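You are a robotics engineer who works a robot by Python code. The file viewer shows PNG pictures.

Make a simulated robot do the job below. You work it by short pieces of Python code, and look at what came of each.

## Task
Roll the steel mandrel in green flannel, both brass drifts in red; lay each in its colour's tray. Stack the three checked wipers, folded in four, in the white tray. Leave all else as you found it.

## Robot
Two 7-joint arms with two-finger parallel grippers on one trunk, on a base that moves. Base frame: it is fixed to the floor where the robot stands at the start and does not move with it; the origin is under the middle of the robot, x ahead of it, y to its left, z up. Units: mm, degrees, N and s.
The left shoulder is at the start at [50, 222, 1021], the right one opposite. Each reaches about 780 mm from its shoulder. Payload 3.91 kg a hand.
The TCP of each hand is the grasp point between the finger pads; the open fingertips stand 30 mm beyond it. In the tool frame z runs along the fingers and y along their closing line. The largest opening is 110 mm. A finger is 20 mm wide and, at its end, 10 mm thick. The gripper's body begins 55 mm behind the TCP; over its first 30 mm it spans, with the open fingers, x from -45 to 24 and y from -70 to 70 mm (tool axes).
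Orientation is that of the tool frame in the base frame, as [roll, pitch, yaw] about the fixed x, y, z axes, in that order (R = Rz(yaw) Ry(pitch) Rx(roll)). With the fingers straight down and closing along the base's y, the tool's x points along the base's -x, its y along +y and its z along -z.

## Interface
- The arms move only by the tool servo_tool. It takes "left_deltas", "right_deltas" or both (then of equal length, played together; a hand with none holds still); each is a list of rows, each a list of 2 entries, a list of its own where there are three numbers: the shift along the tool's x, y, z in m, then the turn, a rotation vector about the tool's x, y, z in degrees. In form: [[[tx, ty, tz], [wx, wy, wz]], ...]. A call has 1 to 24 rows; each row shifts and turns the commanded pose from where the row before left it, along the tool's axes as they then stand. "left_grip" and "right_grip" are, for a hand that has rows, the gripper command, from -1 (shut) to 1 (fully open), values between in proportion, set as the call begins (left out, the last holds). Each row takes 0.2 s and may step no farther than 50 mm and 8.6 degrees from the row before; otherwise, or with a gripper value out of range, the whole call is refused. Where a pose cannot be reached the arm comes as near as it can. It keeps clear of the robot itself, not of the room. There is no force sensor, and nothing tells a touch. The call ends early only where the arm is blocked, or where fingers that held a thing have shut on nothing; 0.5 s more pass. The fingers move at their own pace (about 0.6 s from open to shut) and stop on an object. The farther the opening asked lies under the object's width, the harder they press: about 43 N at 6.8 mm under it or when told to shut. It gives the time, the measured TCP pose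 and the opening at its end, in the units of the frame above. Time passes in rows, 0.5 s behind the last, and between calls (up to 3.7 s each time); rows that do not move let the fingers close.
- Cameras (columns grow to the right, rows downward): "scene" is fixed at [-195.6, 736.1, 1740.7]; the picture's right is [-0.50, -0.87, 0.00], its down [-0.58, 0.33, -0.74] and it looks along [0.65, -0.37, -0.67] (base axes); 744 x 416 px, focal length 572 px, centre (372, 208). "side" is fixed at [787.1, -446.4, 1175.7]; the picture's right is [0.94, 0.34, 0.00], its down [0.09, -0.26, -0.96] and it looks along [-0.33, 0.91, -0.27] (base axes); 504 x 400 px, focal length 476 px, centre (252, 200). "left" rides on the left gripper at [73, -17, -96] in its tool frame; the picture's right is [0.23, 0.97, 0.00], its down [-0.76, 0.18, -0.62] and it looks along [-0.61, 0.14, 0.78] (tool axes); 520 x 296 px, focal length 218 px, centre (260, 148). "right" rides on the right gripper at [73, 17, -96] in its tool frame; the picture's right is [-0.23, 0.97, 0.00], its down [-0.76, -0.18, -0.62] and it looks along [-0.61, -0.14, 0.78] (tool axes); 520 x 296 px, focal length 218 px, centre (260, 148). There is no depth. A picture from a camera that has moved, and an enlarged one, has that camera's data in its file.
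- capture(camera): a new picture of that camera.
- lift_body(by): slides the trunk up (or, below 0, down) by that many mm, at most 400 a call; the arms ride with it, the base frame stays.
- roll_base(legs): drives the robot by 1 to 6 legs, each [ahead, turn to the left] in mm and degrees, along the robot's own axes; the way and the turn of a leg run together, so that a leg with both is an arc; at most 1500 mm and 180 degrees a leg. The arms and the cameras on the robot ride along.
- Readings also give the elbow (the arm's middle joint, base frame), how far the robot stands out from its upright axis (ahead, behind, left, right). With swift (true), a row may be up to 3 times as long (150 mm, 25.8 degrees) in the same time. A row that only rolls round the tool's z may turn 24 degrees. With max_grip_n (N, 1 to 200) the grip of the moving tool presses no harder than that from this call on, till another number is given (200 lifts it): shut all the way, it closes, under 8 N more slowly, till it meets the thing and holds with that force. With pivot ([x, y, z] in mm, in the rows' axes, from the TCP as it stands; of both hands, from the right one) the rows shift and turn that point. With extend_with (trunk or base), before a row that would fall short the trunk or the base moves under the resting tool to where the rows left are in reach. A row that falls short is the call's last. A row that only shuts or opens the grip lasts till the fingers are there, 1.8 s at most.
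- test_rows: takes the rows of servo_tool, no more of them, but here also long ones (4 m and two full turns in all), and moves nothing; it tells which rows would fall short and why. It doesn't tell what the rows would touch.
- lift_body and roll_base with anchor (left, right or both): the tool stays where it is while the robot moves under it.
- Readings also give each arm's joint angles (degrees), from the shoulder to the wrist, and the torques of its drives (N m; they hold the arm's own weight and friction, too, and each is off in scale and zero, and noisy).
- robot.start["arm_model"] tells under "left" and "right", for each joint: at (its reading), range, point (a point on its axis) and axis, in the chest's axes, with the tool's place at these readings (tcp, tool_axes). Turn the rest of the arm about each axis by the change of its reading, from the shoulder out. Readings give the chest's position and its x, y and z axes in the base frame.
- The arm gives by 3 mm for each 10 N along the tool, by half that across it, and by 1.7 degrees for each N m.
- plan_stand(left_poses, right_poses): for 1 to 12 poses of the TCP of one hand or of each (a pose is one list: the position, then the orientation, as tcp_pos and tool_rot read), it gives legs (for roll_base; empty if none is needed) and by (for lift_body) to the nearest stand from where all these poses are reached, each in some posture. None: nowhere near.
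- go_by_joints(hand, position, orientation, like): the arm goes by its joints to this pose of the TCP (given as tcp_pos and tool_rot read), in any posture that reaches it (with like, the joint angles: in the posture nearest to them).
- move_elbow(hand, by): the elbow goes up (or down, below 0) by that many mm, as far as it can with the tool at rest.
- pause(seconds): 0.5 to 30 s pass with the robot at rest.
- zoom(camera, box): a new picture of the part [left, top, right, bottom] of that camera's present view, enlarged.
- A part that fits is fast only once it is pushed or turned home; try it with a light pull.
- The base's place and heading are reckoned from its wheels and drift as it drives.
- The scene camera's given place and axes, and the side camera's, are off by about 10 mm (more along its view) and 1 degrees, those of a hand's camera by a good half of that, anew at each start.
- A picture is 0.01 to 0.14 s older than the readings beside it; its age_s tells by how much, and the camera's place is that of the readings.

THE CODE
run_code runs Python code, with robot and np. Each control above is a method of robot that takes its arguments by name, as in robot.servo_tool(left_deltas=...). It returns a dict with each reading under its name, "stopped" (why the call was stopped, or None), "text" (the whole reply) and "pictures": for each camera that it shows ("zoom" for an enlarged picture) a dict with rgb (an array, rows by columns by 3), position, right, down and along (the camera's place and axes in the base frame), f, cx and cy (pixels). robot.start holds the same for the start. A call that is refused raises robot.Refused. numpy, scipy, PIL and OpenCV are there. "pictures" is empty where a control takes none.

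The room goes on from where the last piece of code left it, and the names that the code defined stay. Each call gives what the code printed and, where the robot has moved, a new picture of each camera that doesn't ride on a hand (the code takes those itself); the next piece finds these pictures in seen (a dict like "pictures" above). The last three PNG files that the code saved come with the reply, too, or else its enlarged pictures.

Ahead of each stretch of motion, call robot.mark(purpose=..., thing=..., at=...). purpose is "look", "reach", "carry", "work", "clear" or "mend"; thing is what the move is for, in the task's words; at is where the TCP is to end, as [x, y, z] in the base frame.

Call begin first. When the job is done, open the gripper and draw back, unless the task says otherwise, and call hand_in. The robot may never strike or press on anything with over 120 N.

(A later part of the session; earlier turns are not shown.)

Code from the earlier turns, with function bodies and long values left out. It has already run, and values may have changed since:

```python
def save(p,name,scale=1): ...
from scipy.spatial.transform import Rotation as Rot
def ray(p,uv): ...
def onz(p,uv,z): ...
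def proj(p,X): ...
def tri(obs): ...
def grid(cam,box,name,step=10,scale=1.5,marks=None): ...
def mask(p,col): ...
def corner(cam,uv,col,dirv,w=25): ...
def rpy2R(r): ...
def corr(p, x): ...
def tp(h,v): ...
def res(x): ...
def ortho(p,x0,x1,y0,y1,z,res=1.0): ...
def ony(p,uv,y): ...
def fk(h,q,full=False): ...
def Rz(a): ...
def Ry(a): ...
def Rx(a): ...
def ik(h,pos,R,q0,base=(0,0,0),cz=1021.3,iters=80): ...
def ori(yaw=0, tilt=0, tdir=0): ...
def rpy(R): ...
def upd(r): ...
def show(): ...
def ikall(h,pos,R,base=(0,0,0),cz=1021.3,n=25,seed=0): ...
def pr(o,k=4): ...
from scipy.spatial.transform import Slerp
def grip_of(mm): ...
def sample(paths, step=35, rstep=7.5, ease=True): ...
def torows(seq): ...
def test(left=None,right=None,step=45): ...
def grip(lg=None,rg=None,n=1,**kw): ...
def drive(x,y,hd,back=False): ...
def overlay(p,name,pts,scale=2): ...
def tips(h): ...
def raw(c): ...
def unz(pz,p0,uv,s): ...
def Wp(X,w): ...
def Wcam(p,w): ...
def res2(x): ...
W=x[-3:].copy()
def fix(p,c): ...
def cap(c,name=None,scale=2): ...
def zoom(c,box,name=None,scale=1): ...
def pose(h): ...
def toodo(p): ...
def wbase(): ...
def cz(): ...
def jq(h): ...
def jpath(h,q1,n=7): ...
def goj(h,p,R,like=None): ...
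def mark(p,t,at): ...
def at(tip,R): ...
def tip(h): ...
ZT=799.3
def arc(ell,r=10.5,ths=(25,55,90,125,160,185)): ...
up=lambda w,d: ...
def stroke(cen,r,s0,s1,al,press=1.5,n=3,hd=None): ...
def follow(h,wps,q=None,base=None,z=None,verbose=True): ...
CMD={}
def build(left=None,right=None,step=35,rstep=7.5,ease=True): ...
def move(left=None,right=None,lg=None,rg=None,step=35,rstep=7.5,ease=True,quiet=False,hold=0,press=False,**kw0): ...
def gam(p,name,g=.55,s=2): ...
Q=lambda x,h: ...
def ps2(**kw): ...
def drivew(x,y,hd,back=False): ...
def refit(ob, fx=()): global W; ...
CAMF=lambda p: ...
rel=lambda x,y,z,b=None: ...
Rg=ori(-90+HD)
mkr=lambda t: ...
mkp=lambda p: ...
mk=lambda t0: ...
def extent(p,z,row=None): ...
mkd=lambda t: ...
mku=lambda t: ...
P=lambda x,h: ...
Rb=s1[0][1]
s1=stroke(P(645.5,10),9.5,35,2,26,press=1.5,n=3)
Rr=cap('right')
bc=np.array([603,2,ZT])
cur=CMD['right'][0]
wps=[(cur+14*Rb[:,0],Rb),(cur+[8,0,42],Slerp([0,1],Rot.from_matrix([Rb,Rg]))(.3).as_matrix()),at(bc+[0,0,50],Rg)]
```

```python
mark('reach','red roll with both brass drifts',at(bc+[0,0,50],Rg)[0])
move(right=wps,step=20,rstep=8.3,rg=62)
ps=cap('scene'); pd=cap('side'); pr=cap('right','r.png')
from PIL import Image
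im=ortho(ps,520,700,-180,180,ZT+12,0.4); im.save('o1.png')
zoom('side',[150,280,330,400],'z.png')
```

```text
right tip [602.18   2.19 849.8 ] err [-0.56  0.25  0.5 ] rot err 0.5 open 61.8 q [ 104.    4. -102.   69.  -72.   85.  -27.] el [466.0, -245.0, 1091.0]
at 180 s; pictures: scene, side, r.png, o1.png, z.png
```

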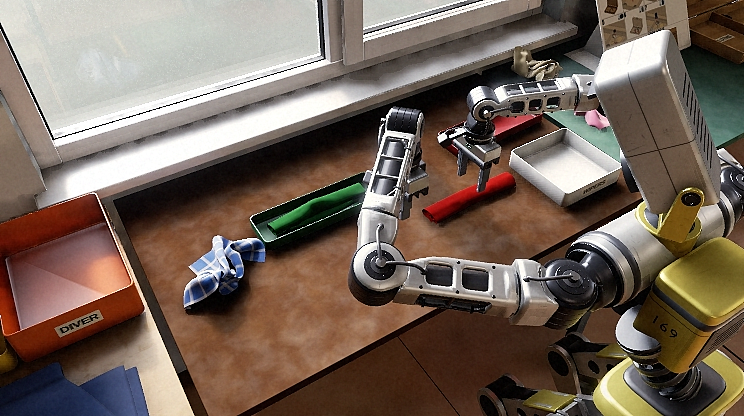

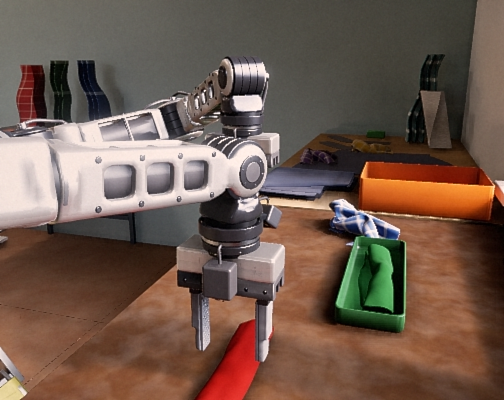

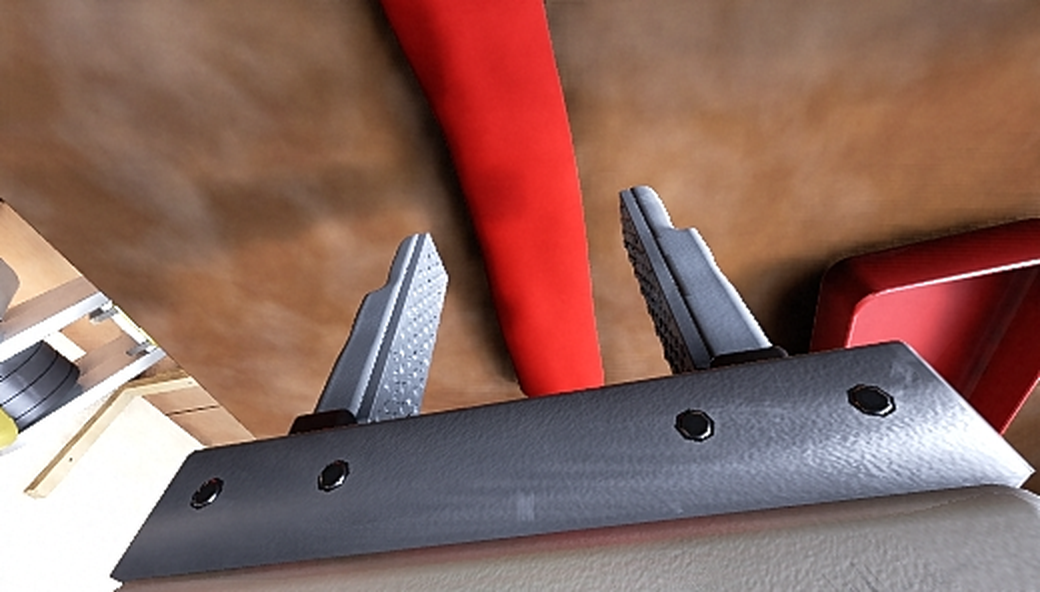

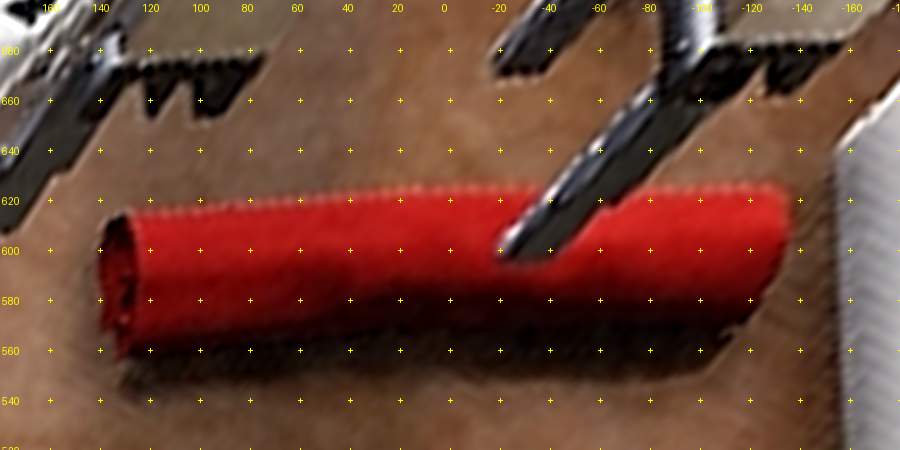

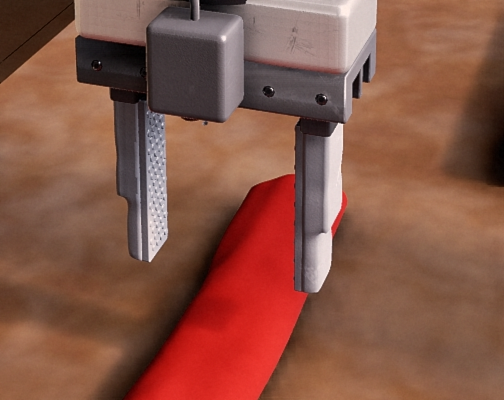

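```python
im=ortho(pr,520,700,-140,140,ZT+11,0.3); im.save('o1.png')
im=ortho(ps,700,900,-420,-20,ZT+30,0.4); im.save('o2.png')
```

```text
at 180 s; pictures: o1.png, o2.png
```

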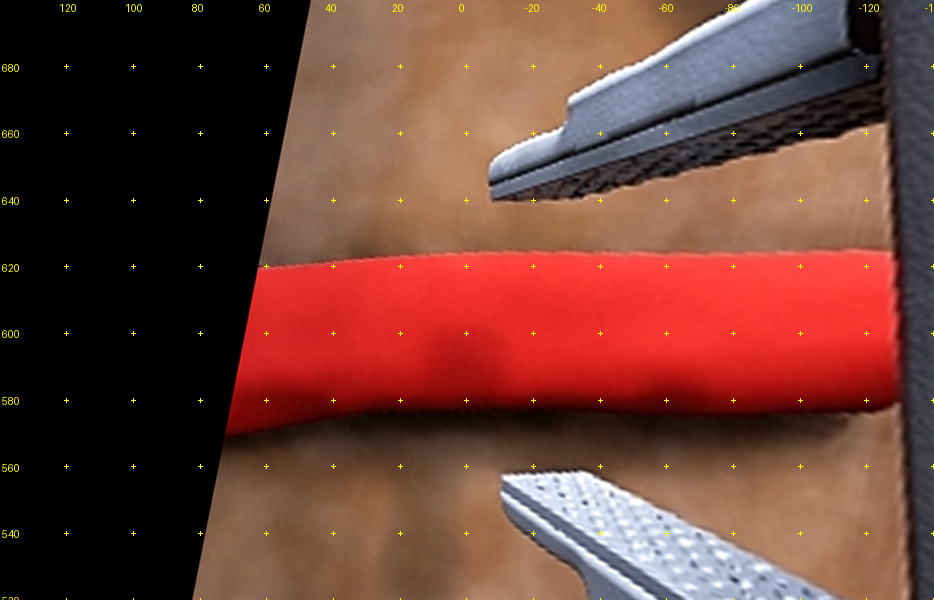

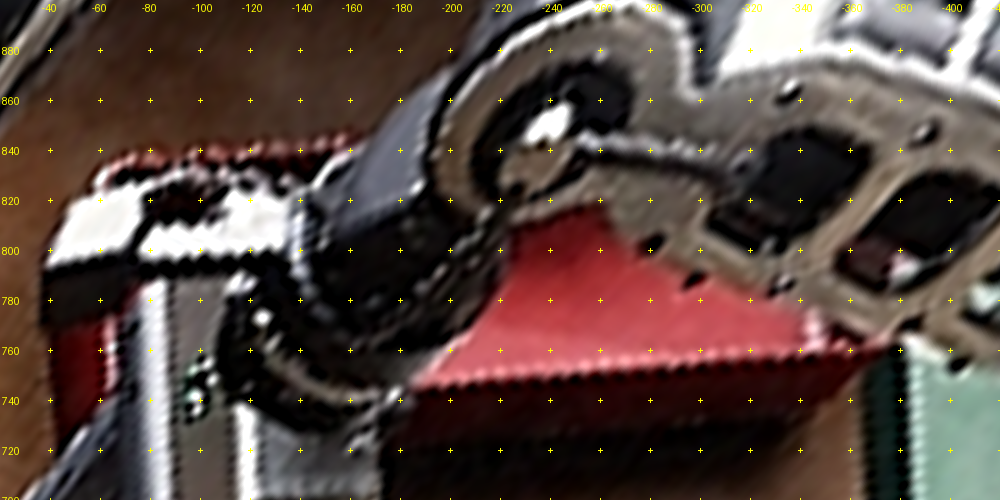

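```python
bc=np.array([600.5,3,ZT])
mark('reach','red roll with both brass drifts',at(bc+[0,0,2.8],Rg)[0])
move(right=[at(bc+[0,0,2.8],Rg)],step=20)
grip(rg=0,max_grip_n=22)
show()
Rt=ori(-90+4.5)
tc=np.array([800.5,-221,ZT])
for b in [(120.6,-35.4,2.2),(160,-34,2.2),(170,-33.5,2.2)]:
    for tl in [0,4,8]:
        print(b,tl)
        follow('right',[at(bc+[0,0,90],Rg),at(tc+[-15,0,80],ori(-85.5,tl,4.5)),at(tc+[0,0,7.5],ori(-85.5,tl,4.5))],base=b)
pr=cap('right','r.png')
zoom('side',[150,280,330,400],'z.png')
```

```text
right tip [601.2    2.65 801.7 ] err [ 0.54 -0.35 -0.4 ] rot err 0.3 open 61.8 q [ 100.    4. -105.   71.  -76.   80.  -25.] el [470.0, -246.0, 1068.0]
open 17.8 34.3 None
left [521.3 262.7 964.7] [180.    0.1  91.8] open 17.8 q [ 102.3   59.4  -80.   104.1  101.7 -108.1  -43.1] el [315.0, 442.0, 1061.0]
right [602.2   6.8 832. ] [179.7   0.   91.8] open 34.3 q [ 100.     4.3 -105.1   71.5  -76.    79.6  -25.2] el [470.0, -247.0, 1068.0]
base [120.6, -35.4, 2.2] chest [118.1, -33.4, 1021.3] t 183.1 stopped None
(120.6, -35.4, 2.2) 0
   [600.   3. 919.] [ 109.    5. -101.   70.  -69.   88.  -27.] 0.3 [ 463. -251. 1113.]
   [ 786. -221.  909.] [  99.    4. -106.   10.  -74.   92.  -86.] 18.5 [ 474. -237. 1059.]
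   [ 800. -221.  837.] [  92.    3. -109.    9.  -71.   84.  -87.] 36.8 [ 475. -216. 1015.]
(120.6, -35.4, 2.2) 4
   [600.   3. 919.] [ 109.    5. -101.   70.  -69.   88.  -27.] 0.3 [ 463. -251. 1113.]
   [ 783. -221.  909.] [  98.    3. -105.    8.  -75.   91.  -87.] 7.3 [ 474. -239. 1060.]
   [ 798. -221.  837.] [  90.   -3. -105.    2.  -74.   84.  -94.] 14.7 [ 477. -247. 1026.]
(120.6, -35.4, 2.2) 8
   [600.   3. 919.] [ 109.    5. -101.   70.  -69.   88.  -27.] 0.3 [ 463. -251. 1113.]
   [ 781. -221.  909.] [ 100.   10. -104.   23.  -77.   87.  -80.] 0.2 [ 473. -278. 1069.]
   [ 796. -221.  837.] [  91.    3. -104.    8.  -77.   81.  -87.] 3.5 [ 477. -239. 1023.]
(160, -34, 2.2) 0
   [600.   3. 919.] [ 110.    8. -100.   82.  -69.   86.  -19.] 0.0 [ 499. -267. 1122.]
   [ 786. -221.  909.] [ 102.   14. -105.   33.  -74.   93.  -75.] 0.0 [ 508. -298. 1077.]
   [ 800. -221.  837.] [  93.    9. -105.   21.  -75.   88.  -81.] 0.1 [ 516. -271. 1033.]
(160, -34, 2.2) 4
   [600.   3. 919.] [ 110.    8. -100.   82.  -69.   86.  -19.] 0.0 [ 499. -267. 1122.]
   [ 783. -221.  909.] [ 103.   20. -104.   44.  -76.   88.  -69.] 0.2 [ 501. -327. 1082.]
   [ 798. -221.  837.] [  95.   17. -105.   38.  -78.   82.  -73.] 0.3 [ 511. -311. 1042.]
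(160, -34, 2.2) 8
   [600.   3. 919.] [ 110.    8. -100.   82.  -69.   86.  -19.] 0.0 [ 499. -267. 1122.]
   [ 781. -221.  909.] [ 104.   24. -104.   53.  -78.   84.  -65.] 0.1 [ 494. -348. 1085.]
   [ 796. -221.  837.] [  96.   22. -105.   48.  -80.   77.  -67.] 0.2 [ 504. -335. 1047.]
(170, -33.5, 2.2) 0
   [600.   3. 919.] [ 111.    9. -100.   84.  -69.   86.  -17.] 0.0 [ 508. -270. 1124.]
   [ 786. -221.  909.] [ 103.   18. -105.   40.  -74.   92.  -71.] 0.0 [ 514. -317. 1081.]
   [ 800. -221.  837.] [  95.   15. -105.   33.  -76.   86.  -75.] 0.3 [ 523. -299. 1041.]
(170, -33.5, 2.2) 4
   [600.   3. 919.] [ 111.    9. -100.   84.  -69.   86.  -17.] 0.0 [ 508. -270. 1124.]
   [ 783. -221.  909.] [ 104.   23. -104.   50.  -76.   88.  -67.] 0.1 [ 507. -340. 1085.]
   [ 798. -221.  837.] [  96.   20. -105.   44.  -78.   81.  -69.] 0.2 [ 517. -327. 1046.]
(170, -33.5, 2.2) 8
   [600.   3. 919.] [ 111.    9. -100.   84.  -69.   86.  -17.] 0.0 [ 508. -270. 1124.]
   [ 781. -221.  909.] [ 105.   26. -104.   57.  -78.   84.  -63.] 0.1 [ 500. -358. 1087.]
   [ 796. -221.  837.] [  97.   24. -105.   53.  -81.   77.  -65.] 0.2 [ 510. -347. 1050.]
at 183 s; pictures: scene, side, r.png, z.png
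```

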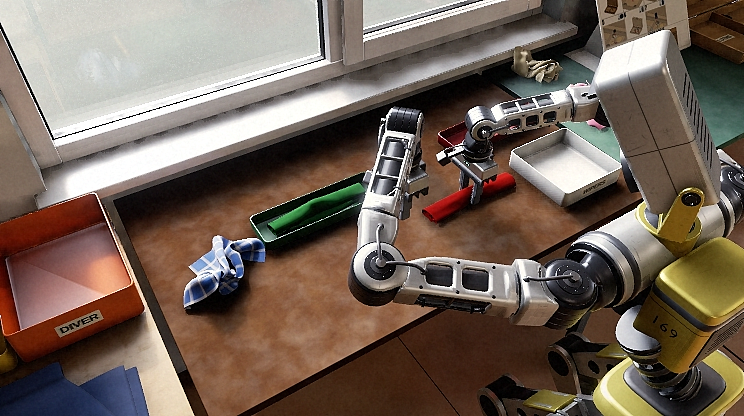

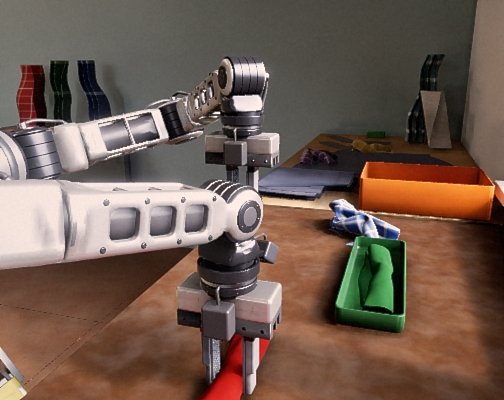

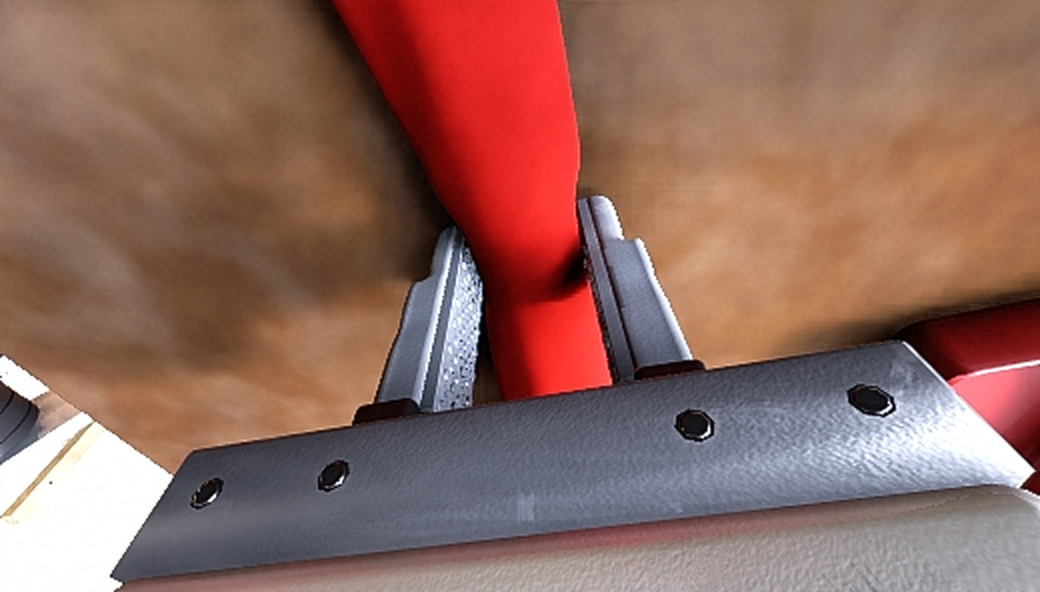

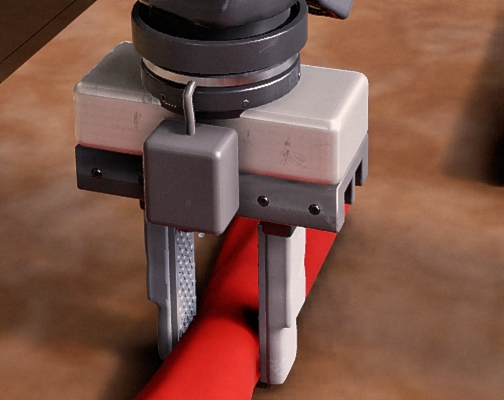

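```python
mark('carry','red roll with both brass drifts',at(tc+[0,0,7.5],Rt)[0])
move(right=[at(bc+[0,0,25],Rg),at(bc+[20,-5,105],Rg)],step=22)
pr=cap('right','r.png'); pl=cap('left','l.png')
zoom('side',[120,230,340,400],'z.png',2)
```

```text
right tip [621.58  -2.08 904.  ] err [ 1.25 -0.23 -0.3 ] rot err 0.4 open 34.1 q [108.   2. -99.  61. -70.  92. -33.] el [460.0, -237.0, 1109.0]
at 185 s; pictures: scene, side, r.png, l.png, z.png
```

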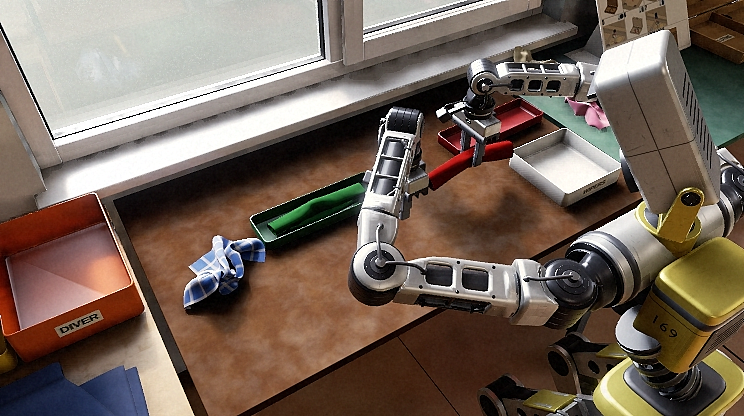

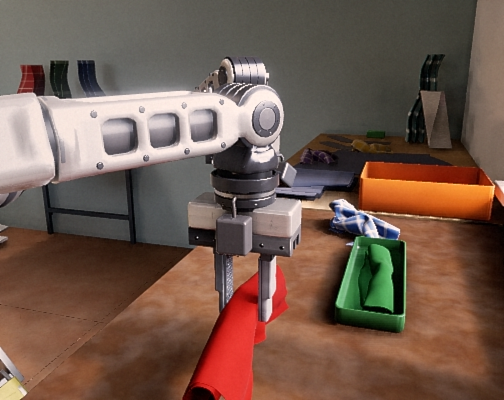

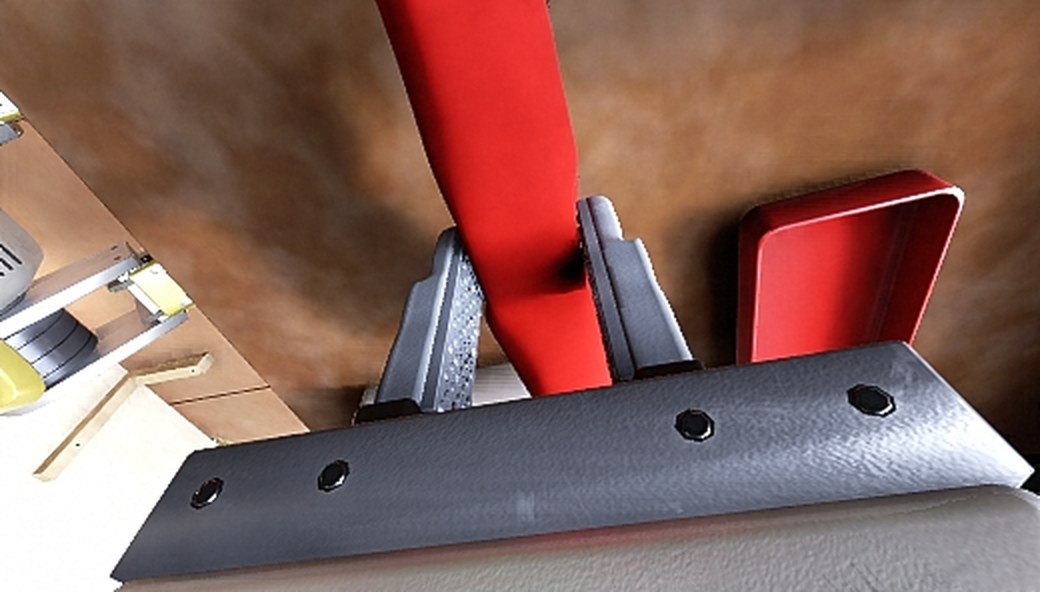

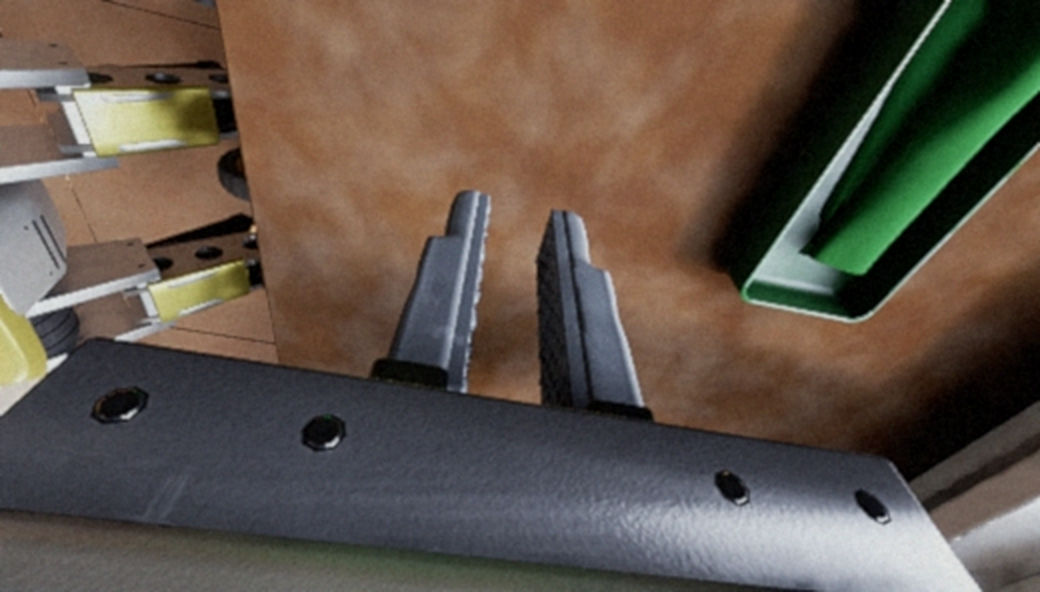

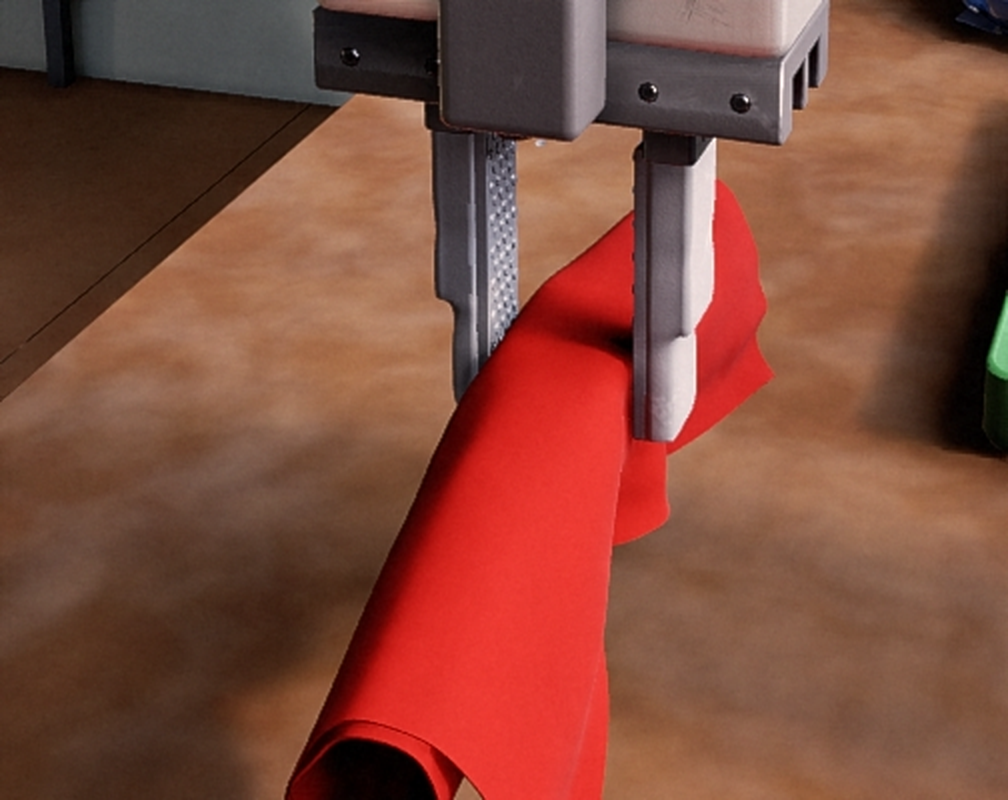

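```python
r=upd(robot.roll_base(legs=[[45,0]]));CMD.clear();print(r['stopped'],wbase(),tip('right'))
w=[at(tc+[-45,90,112],ori(-87)),at(tc+[-22,0,95],Rt)]
test(right=w)
move(right=w,step=28)
pr=cap('right','r.png'); ps=cap('scene')
ortho(pr,700,900,-420,-20,ZT+30,0.4).save('o1.png')
ortho(ps,700,900,-420,-20,ZT+30,0.4).save('o2.png')
```

```text
None (np.float64(161.27415293637256), np.float64(-36.32305974454677), np.float64(1.9970256226112892)) [665.78  -1.5  903.8 ]
every row is in reach
right tip [ 778.37 -220.5   894.8 ] err [-0.07  0.4   0.5 ] rot err 0.3 open 34.1 q [ 103.   16. -101.   36.  -76.   96.  -72.] el [507.0, -306.0, 1083.0]
at 190 s; pictures: scene, side, r.png, o1.png, o2.png
```

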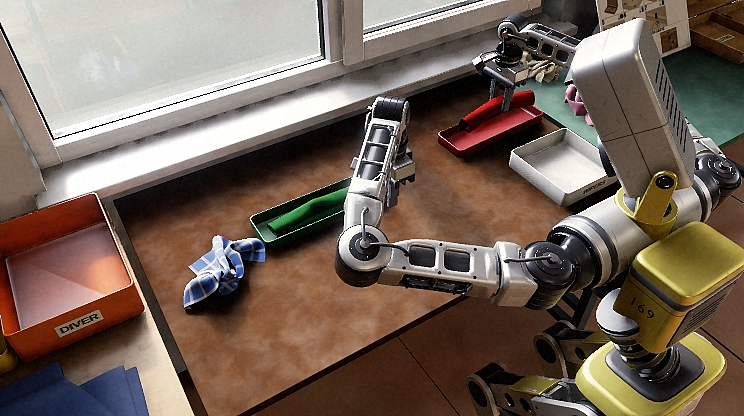

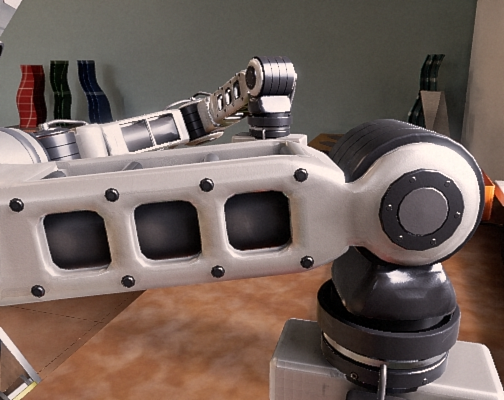

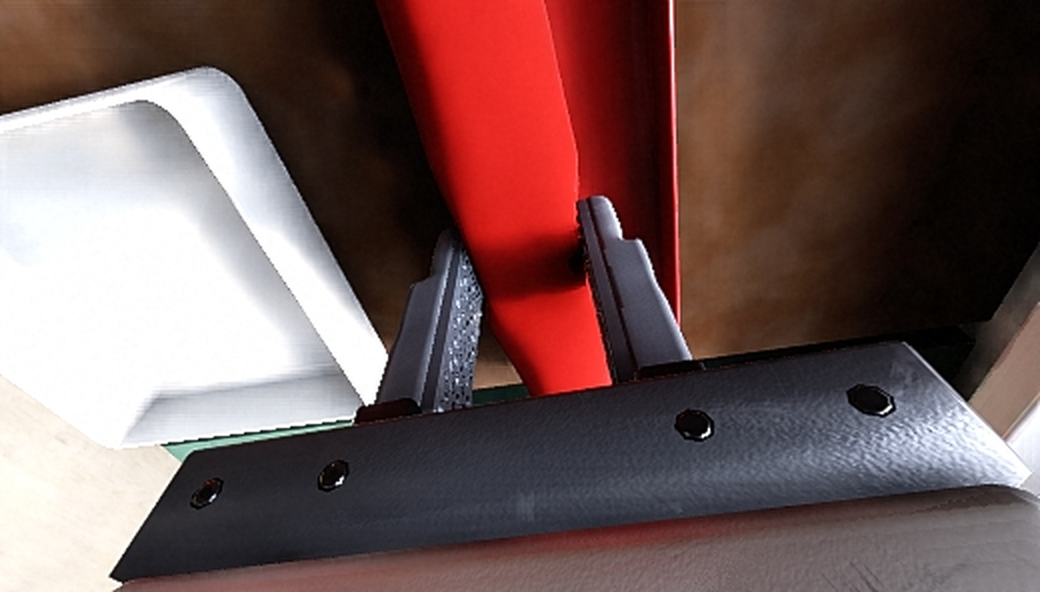

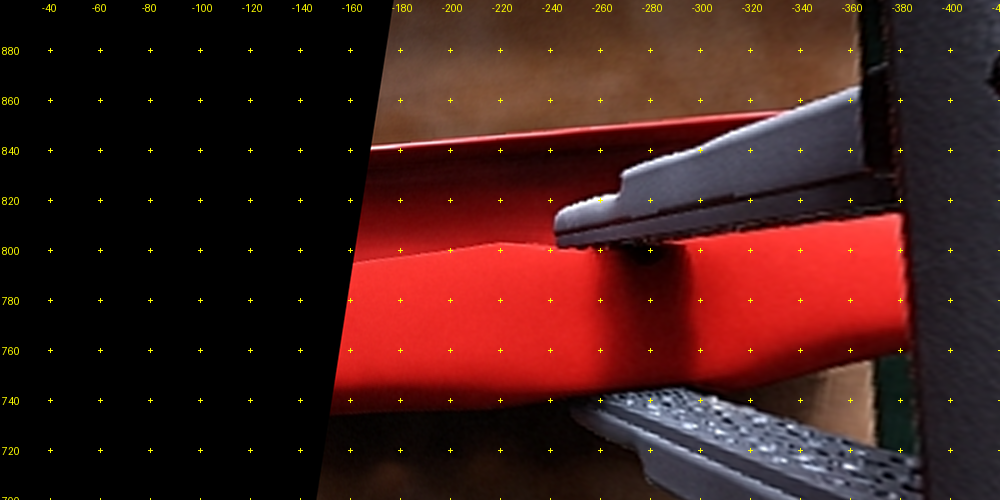

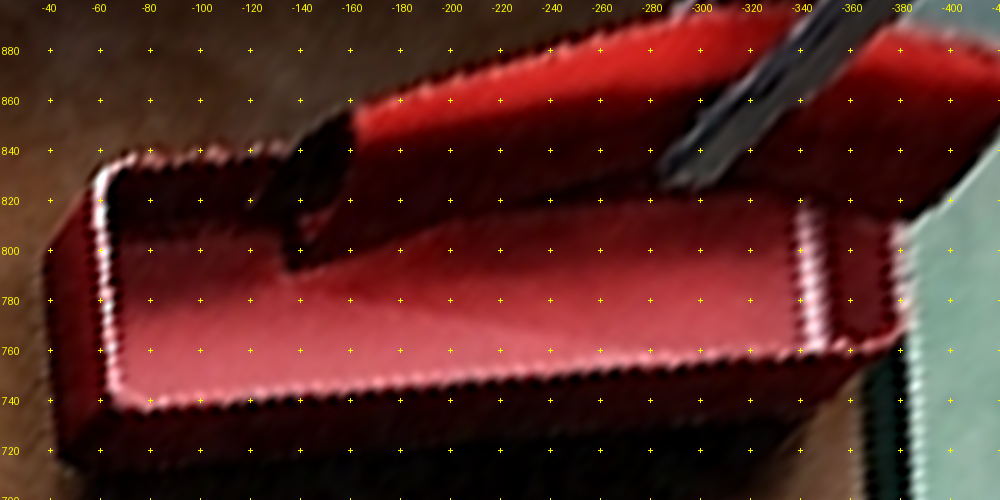

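```python
tc=np.array([798.5,-222.5,ZT]);u=Rz(4.5)@np.array([1,0,0.])
w=[at(tc-15*u+[0,0,55],Rt),at(tc-8*u+[0,0,36],Rt),at(tc+3*u+[0,0,17],Rt),at(tc+6*u+[0,0,7.5],Rt)]
test(right=w)
move(right=w,step=14)
pr=cap('right','r.png'); zoom('scene',[420,60,570,170],'z.png',2)
```

```text
every row is in reach
right tip [ 804.35 -222.17  809.2 ] err [-0.35 -0.05  2.4 ] rot err 0.5 open 34.3 q [  92.    6. -102.   16.  -78.   89.  -83.] el [518.0, -256.0, 1030.0]
at 193 s; pictures: scene, side, r.png, z.png
```

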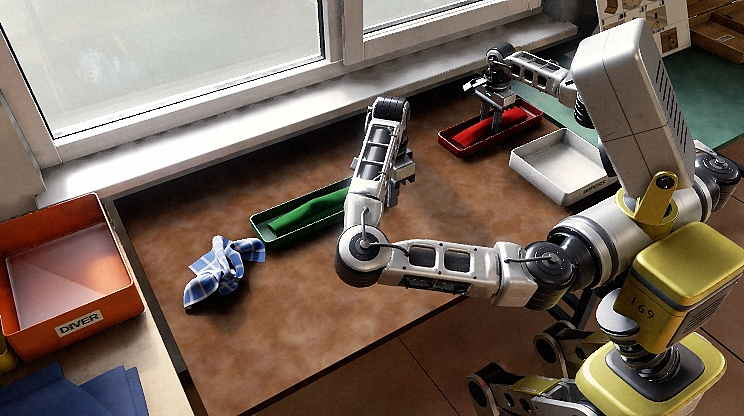

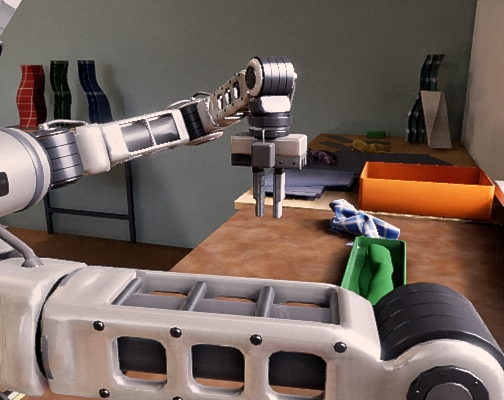

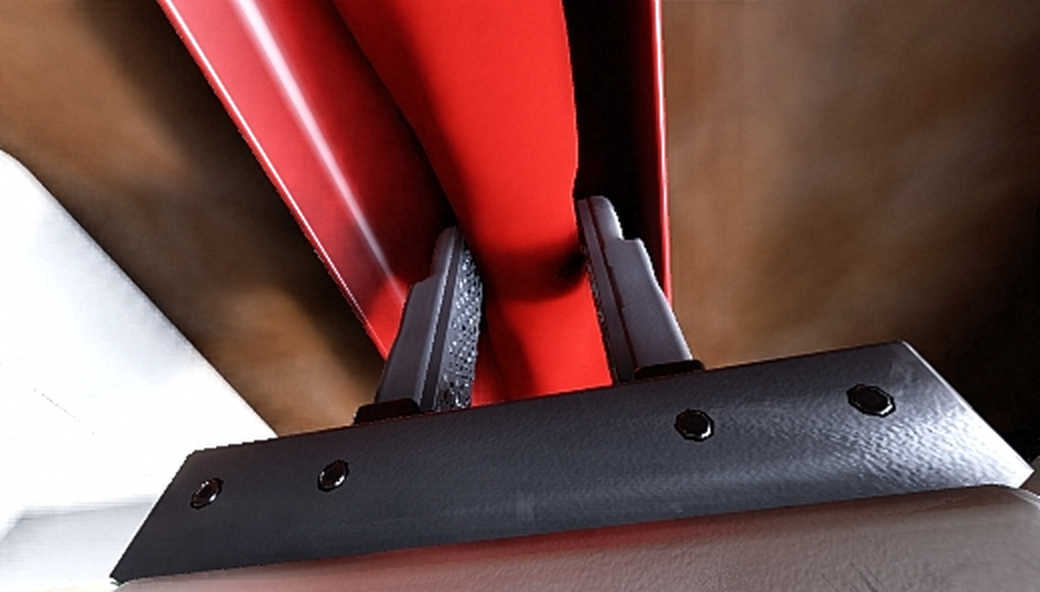

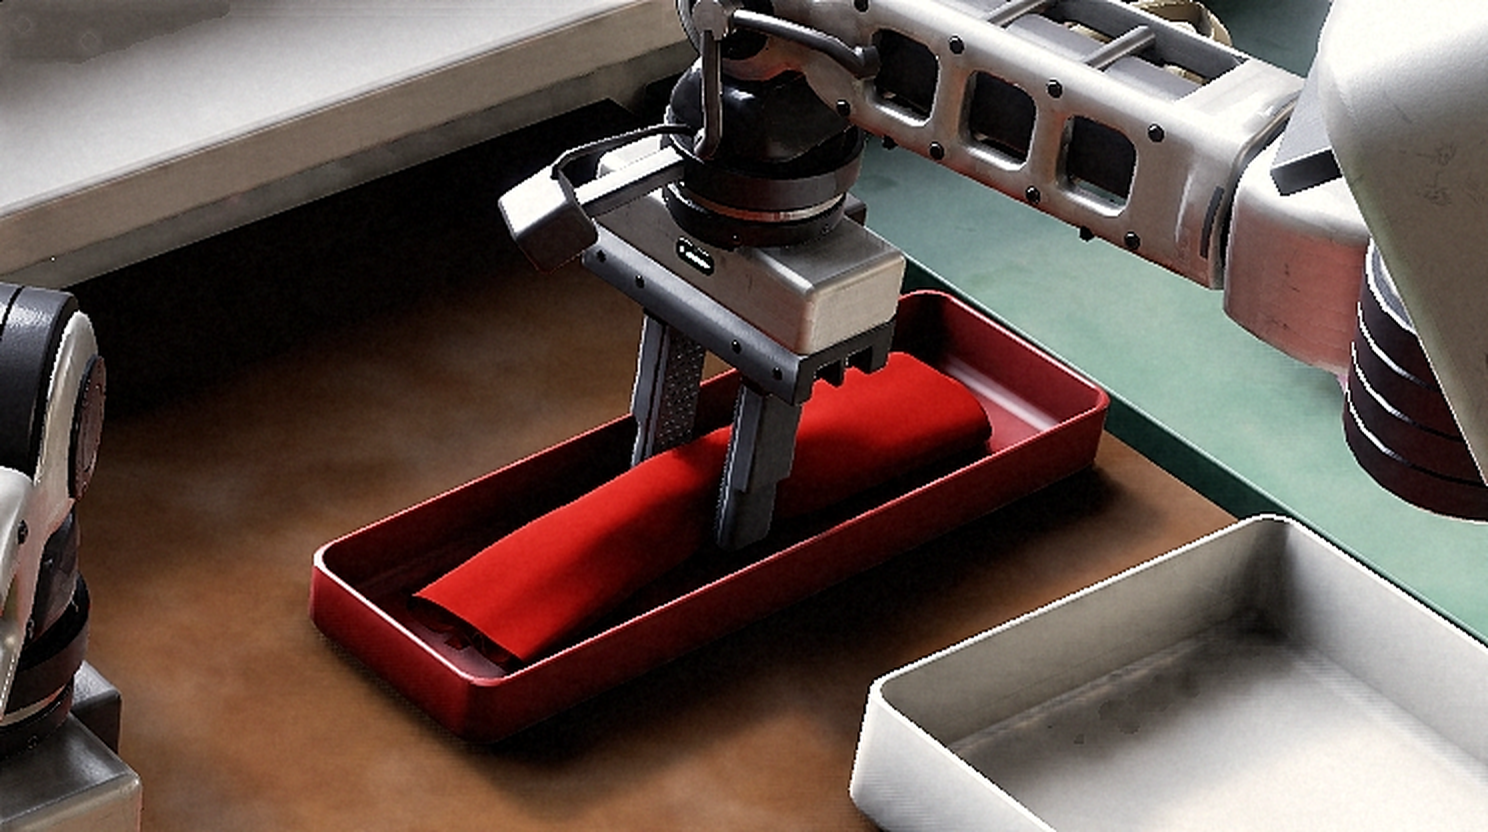

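```python
p0=tip('right')
mark('clear','red roll with both brass drifts',at(np.array([690,-130,ZT+130]),Rt)[0])
grip(rg=47,max_grip_n=200)
move(right=[at(p0+[-1,0,40],Rt),at(np.array([770,-205,ZT+95]),Rt),at(np.array([600,-90,ZT+135]),Rt)],step=28)
pr=cap('right','r.png'); zoom('scene',[420,60,570,170],'z.png',2)
```

```text
open 17.8 47.3 None
right tip [601.32 -91.3  934.6 ] err [ 1.32 -1.35  0.3 ] rot err 0.1 open 47.3 q [114.  24. -96.  91. -68.  93. -26.] el [480.0, -348.0, 1132.0]
at 197 s; pictures: scene, side, r.png, z.png
```

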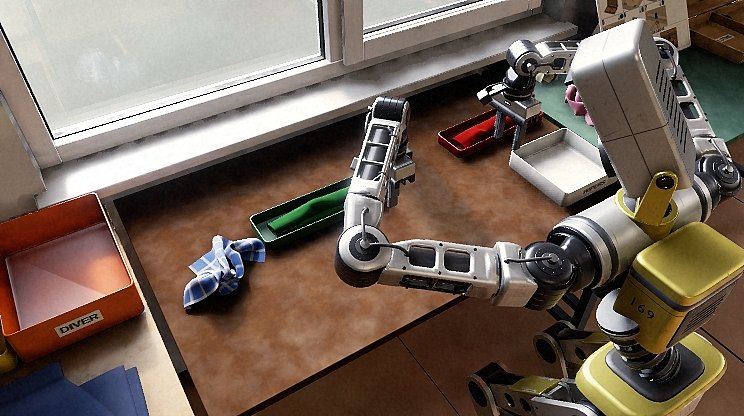

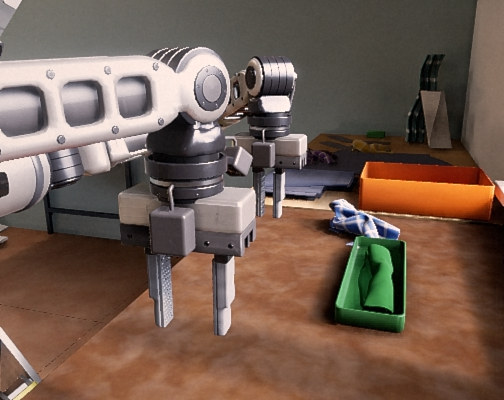

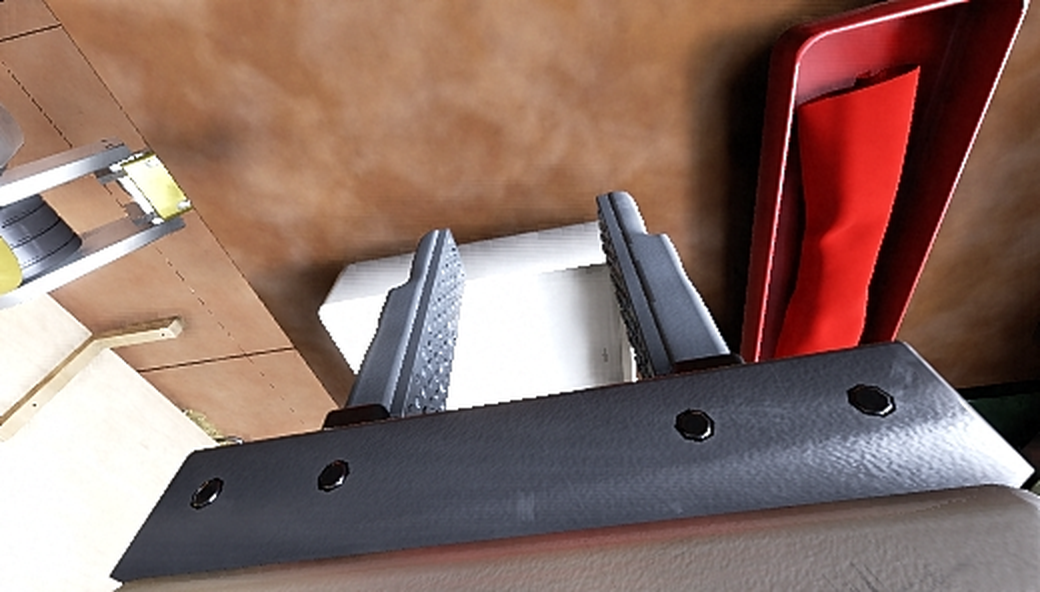

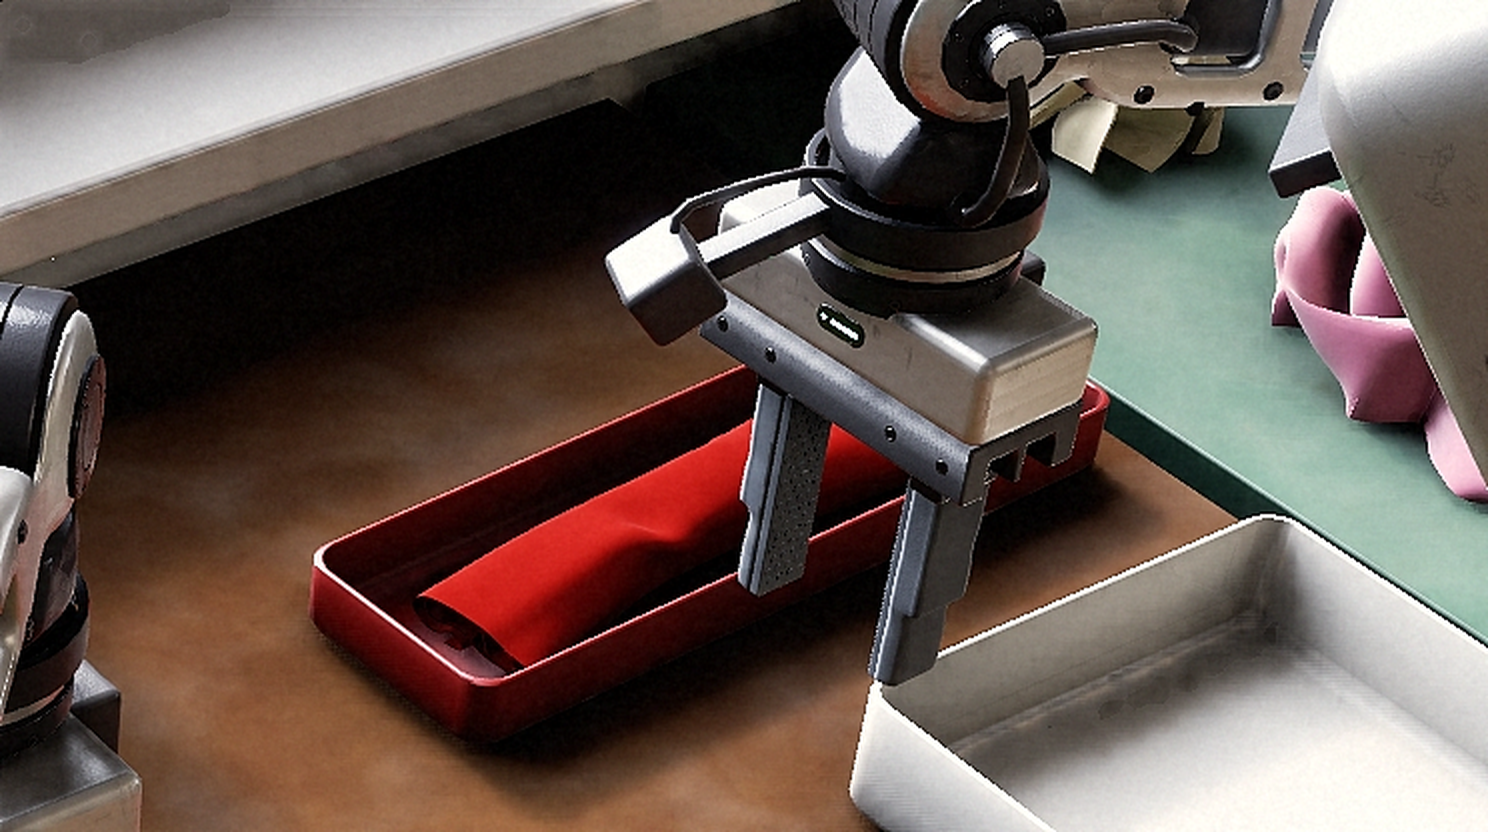

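```python
pb1=zoom('scene',[165,220,289,320],'z1.png',2)
pb2=zoom('side',[315,185,405,257],'z2.png',2)
pl=cap('left','l.png')
print(pb1['rgb'].shape,pb2['rgb'].shape)
```

```text
(416, 744, 3) (400, 504, 3)
at 197 s; pictures: z1.png, z2.png, l.png
```

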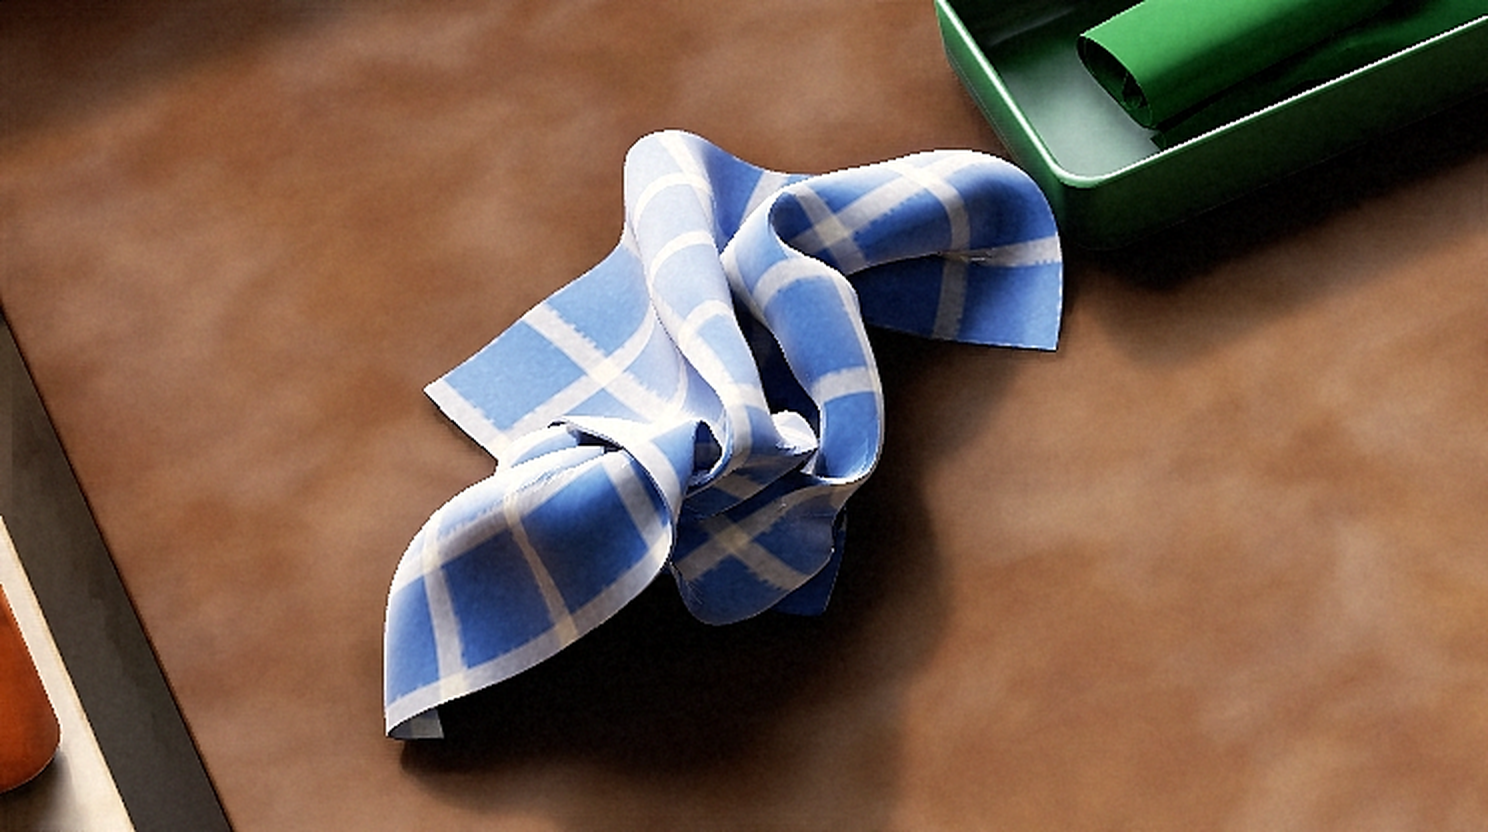

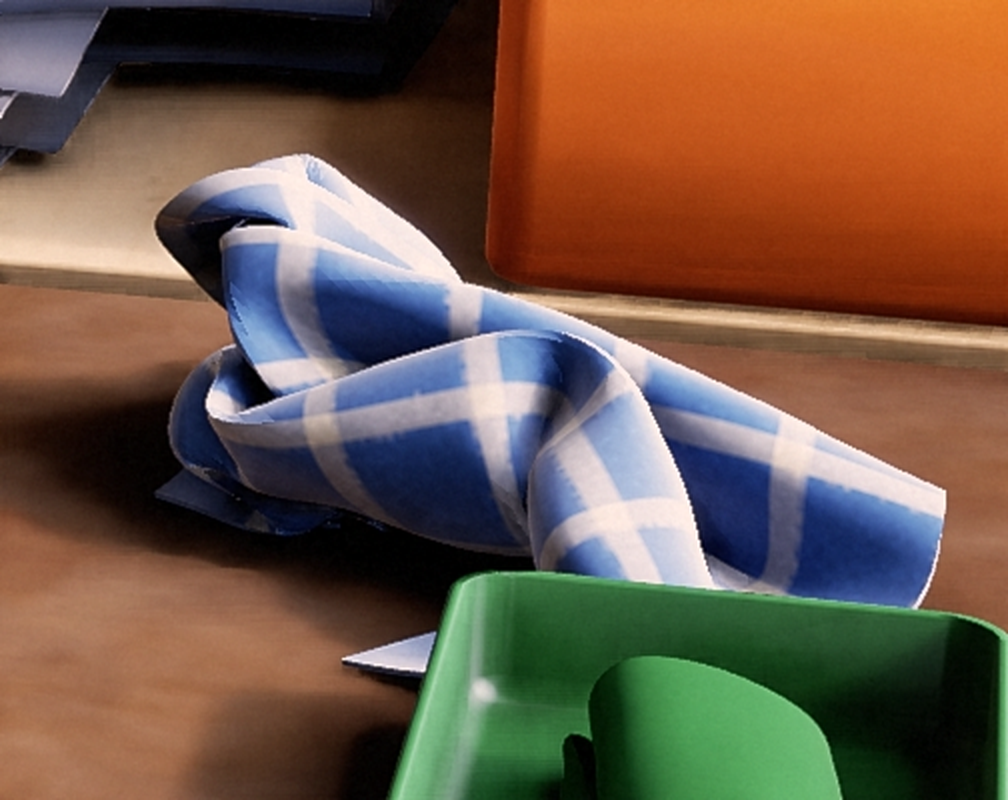

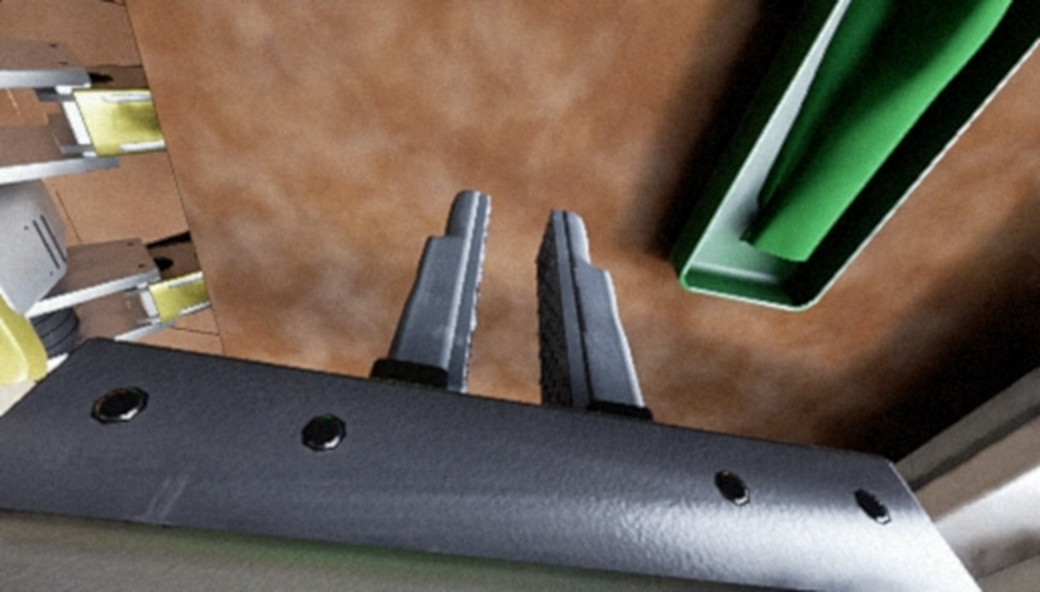

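```python
h=lambda u,v:np.array([u,v])/2
print('A',tri([(pb1,h(1057,349)),(pb2,h(342,660))]), onz(pb1,h(1057,349),ZT+2))
print('B',onz(pb1,h(425,390),ZT+2),onz(pb1,h(497,462),ZT+2),onz(pb1,h(525,315),ZT+2),onz(pb1,h(600,372),ZT+2),onz(pb1,h(440,380),ZT+2))
print('C',onz(pb1,h(444,738),ZT+2),onz(pb1,h(385,737),ZT+10))
print('D',tri([(pb1,h(825,614)),(pb2,h(155,495))]),onz(pb1,h(825,614),ZT+2))
print('ridge',tri([(pb1,h(672,131)),(pb2,h(945,491))]))
ortho(pb1,540,800,480,760,ZT+2,0.3).save('o1.png')
pz=zoom('scene',[205,255,260,305],'z1.png',2)
gam(pz,'z1.png',0.5,2)
```

```text
A (array([655.15, 521.44, 800.87]), [0.2, 0.2]) [654.96 521.57 801.3 ]
B [724.32 670.64 801.3 ] [690.75 661.76 801.3 ] [737.07 639.78 801.3 ] [707.48 628.87 801.3 ] [725.78 666.2  801.3 ]
C [610.87 699.79 801.3 ] [611.48 712.42 809.3 ]
D (array([602.18, 605.49, 800.21]), [0.3, 0.3]) [600.95 605.58 801.3 ]
ridge (array([760.66, 587.38, 824.96]), [1.1, 1.1])
at 197 s; pictures: o1.png, z1.png
```

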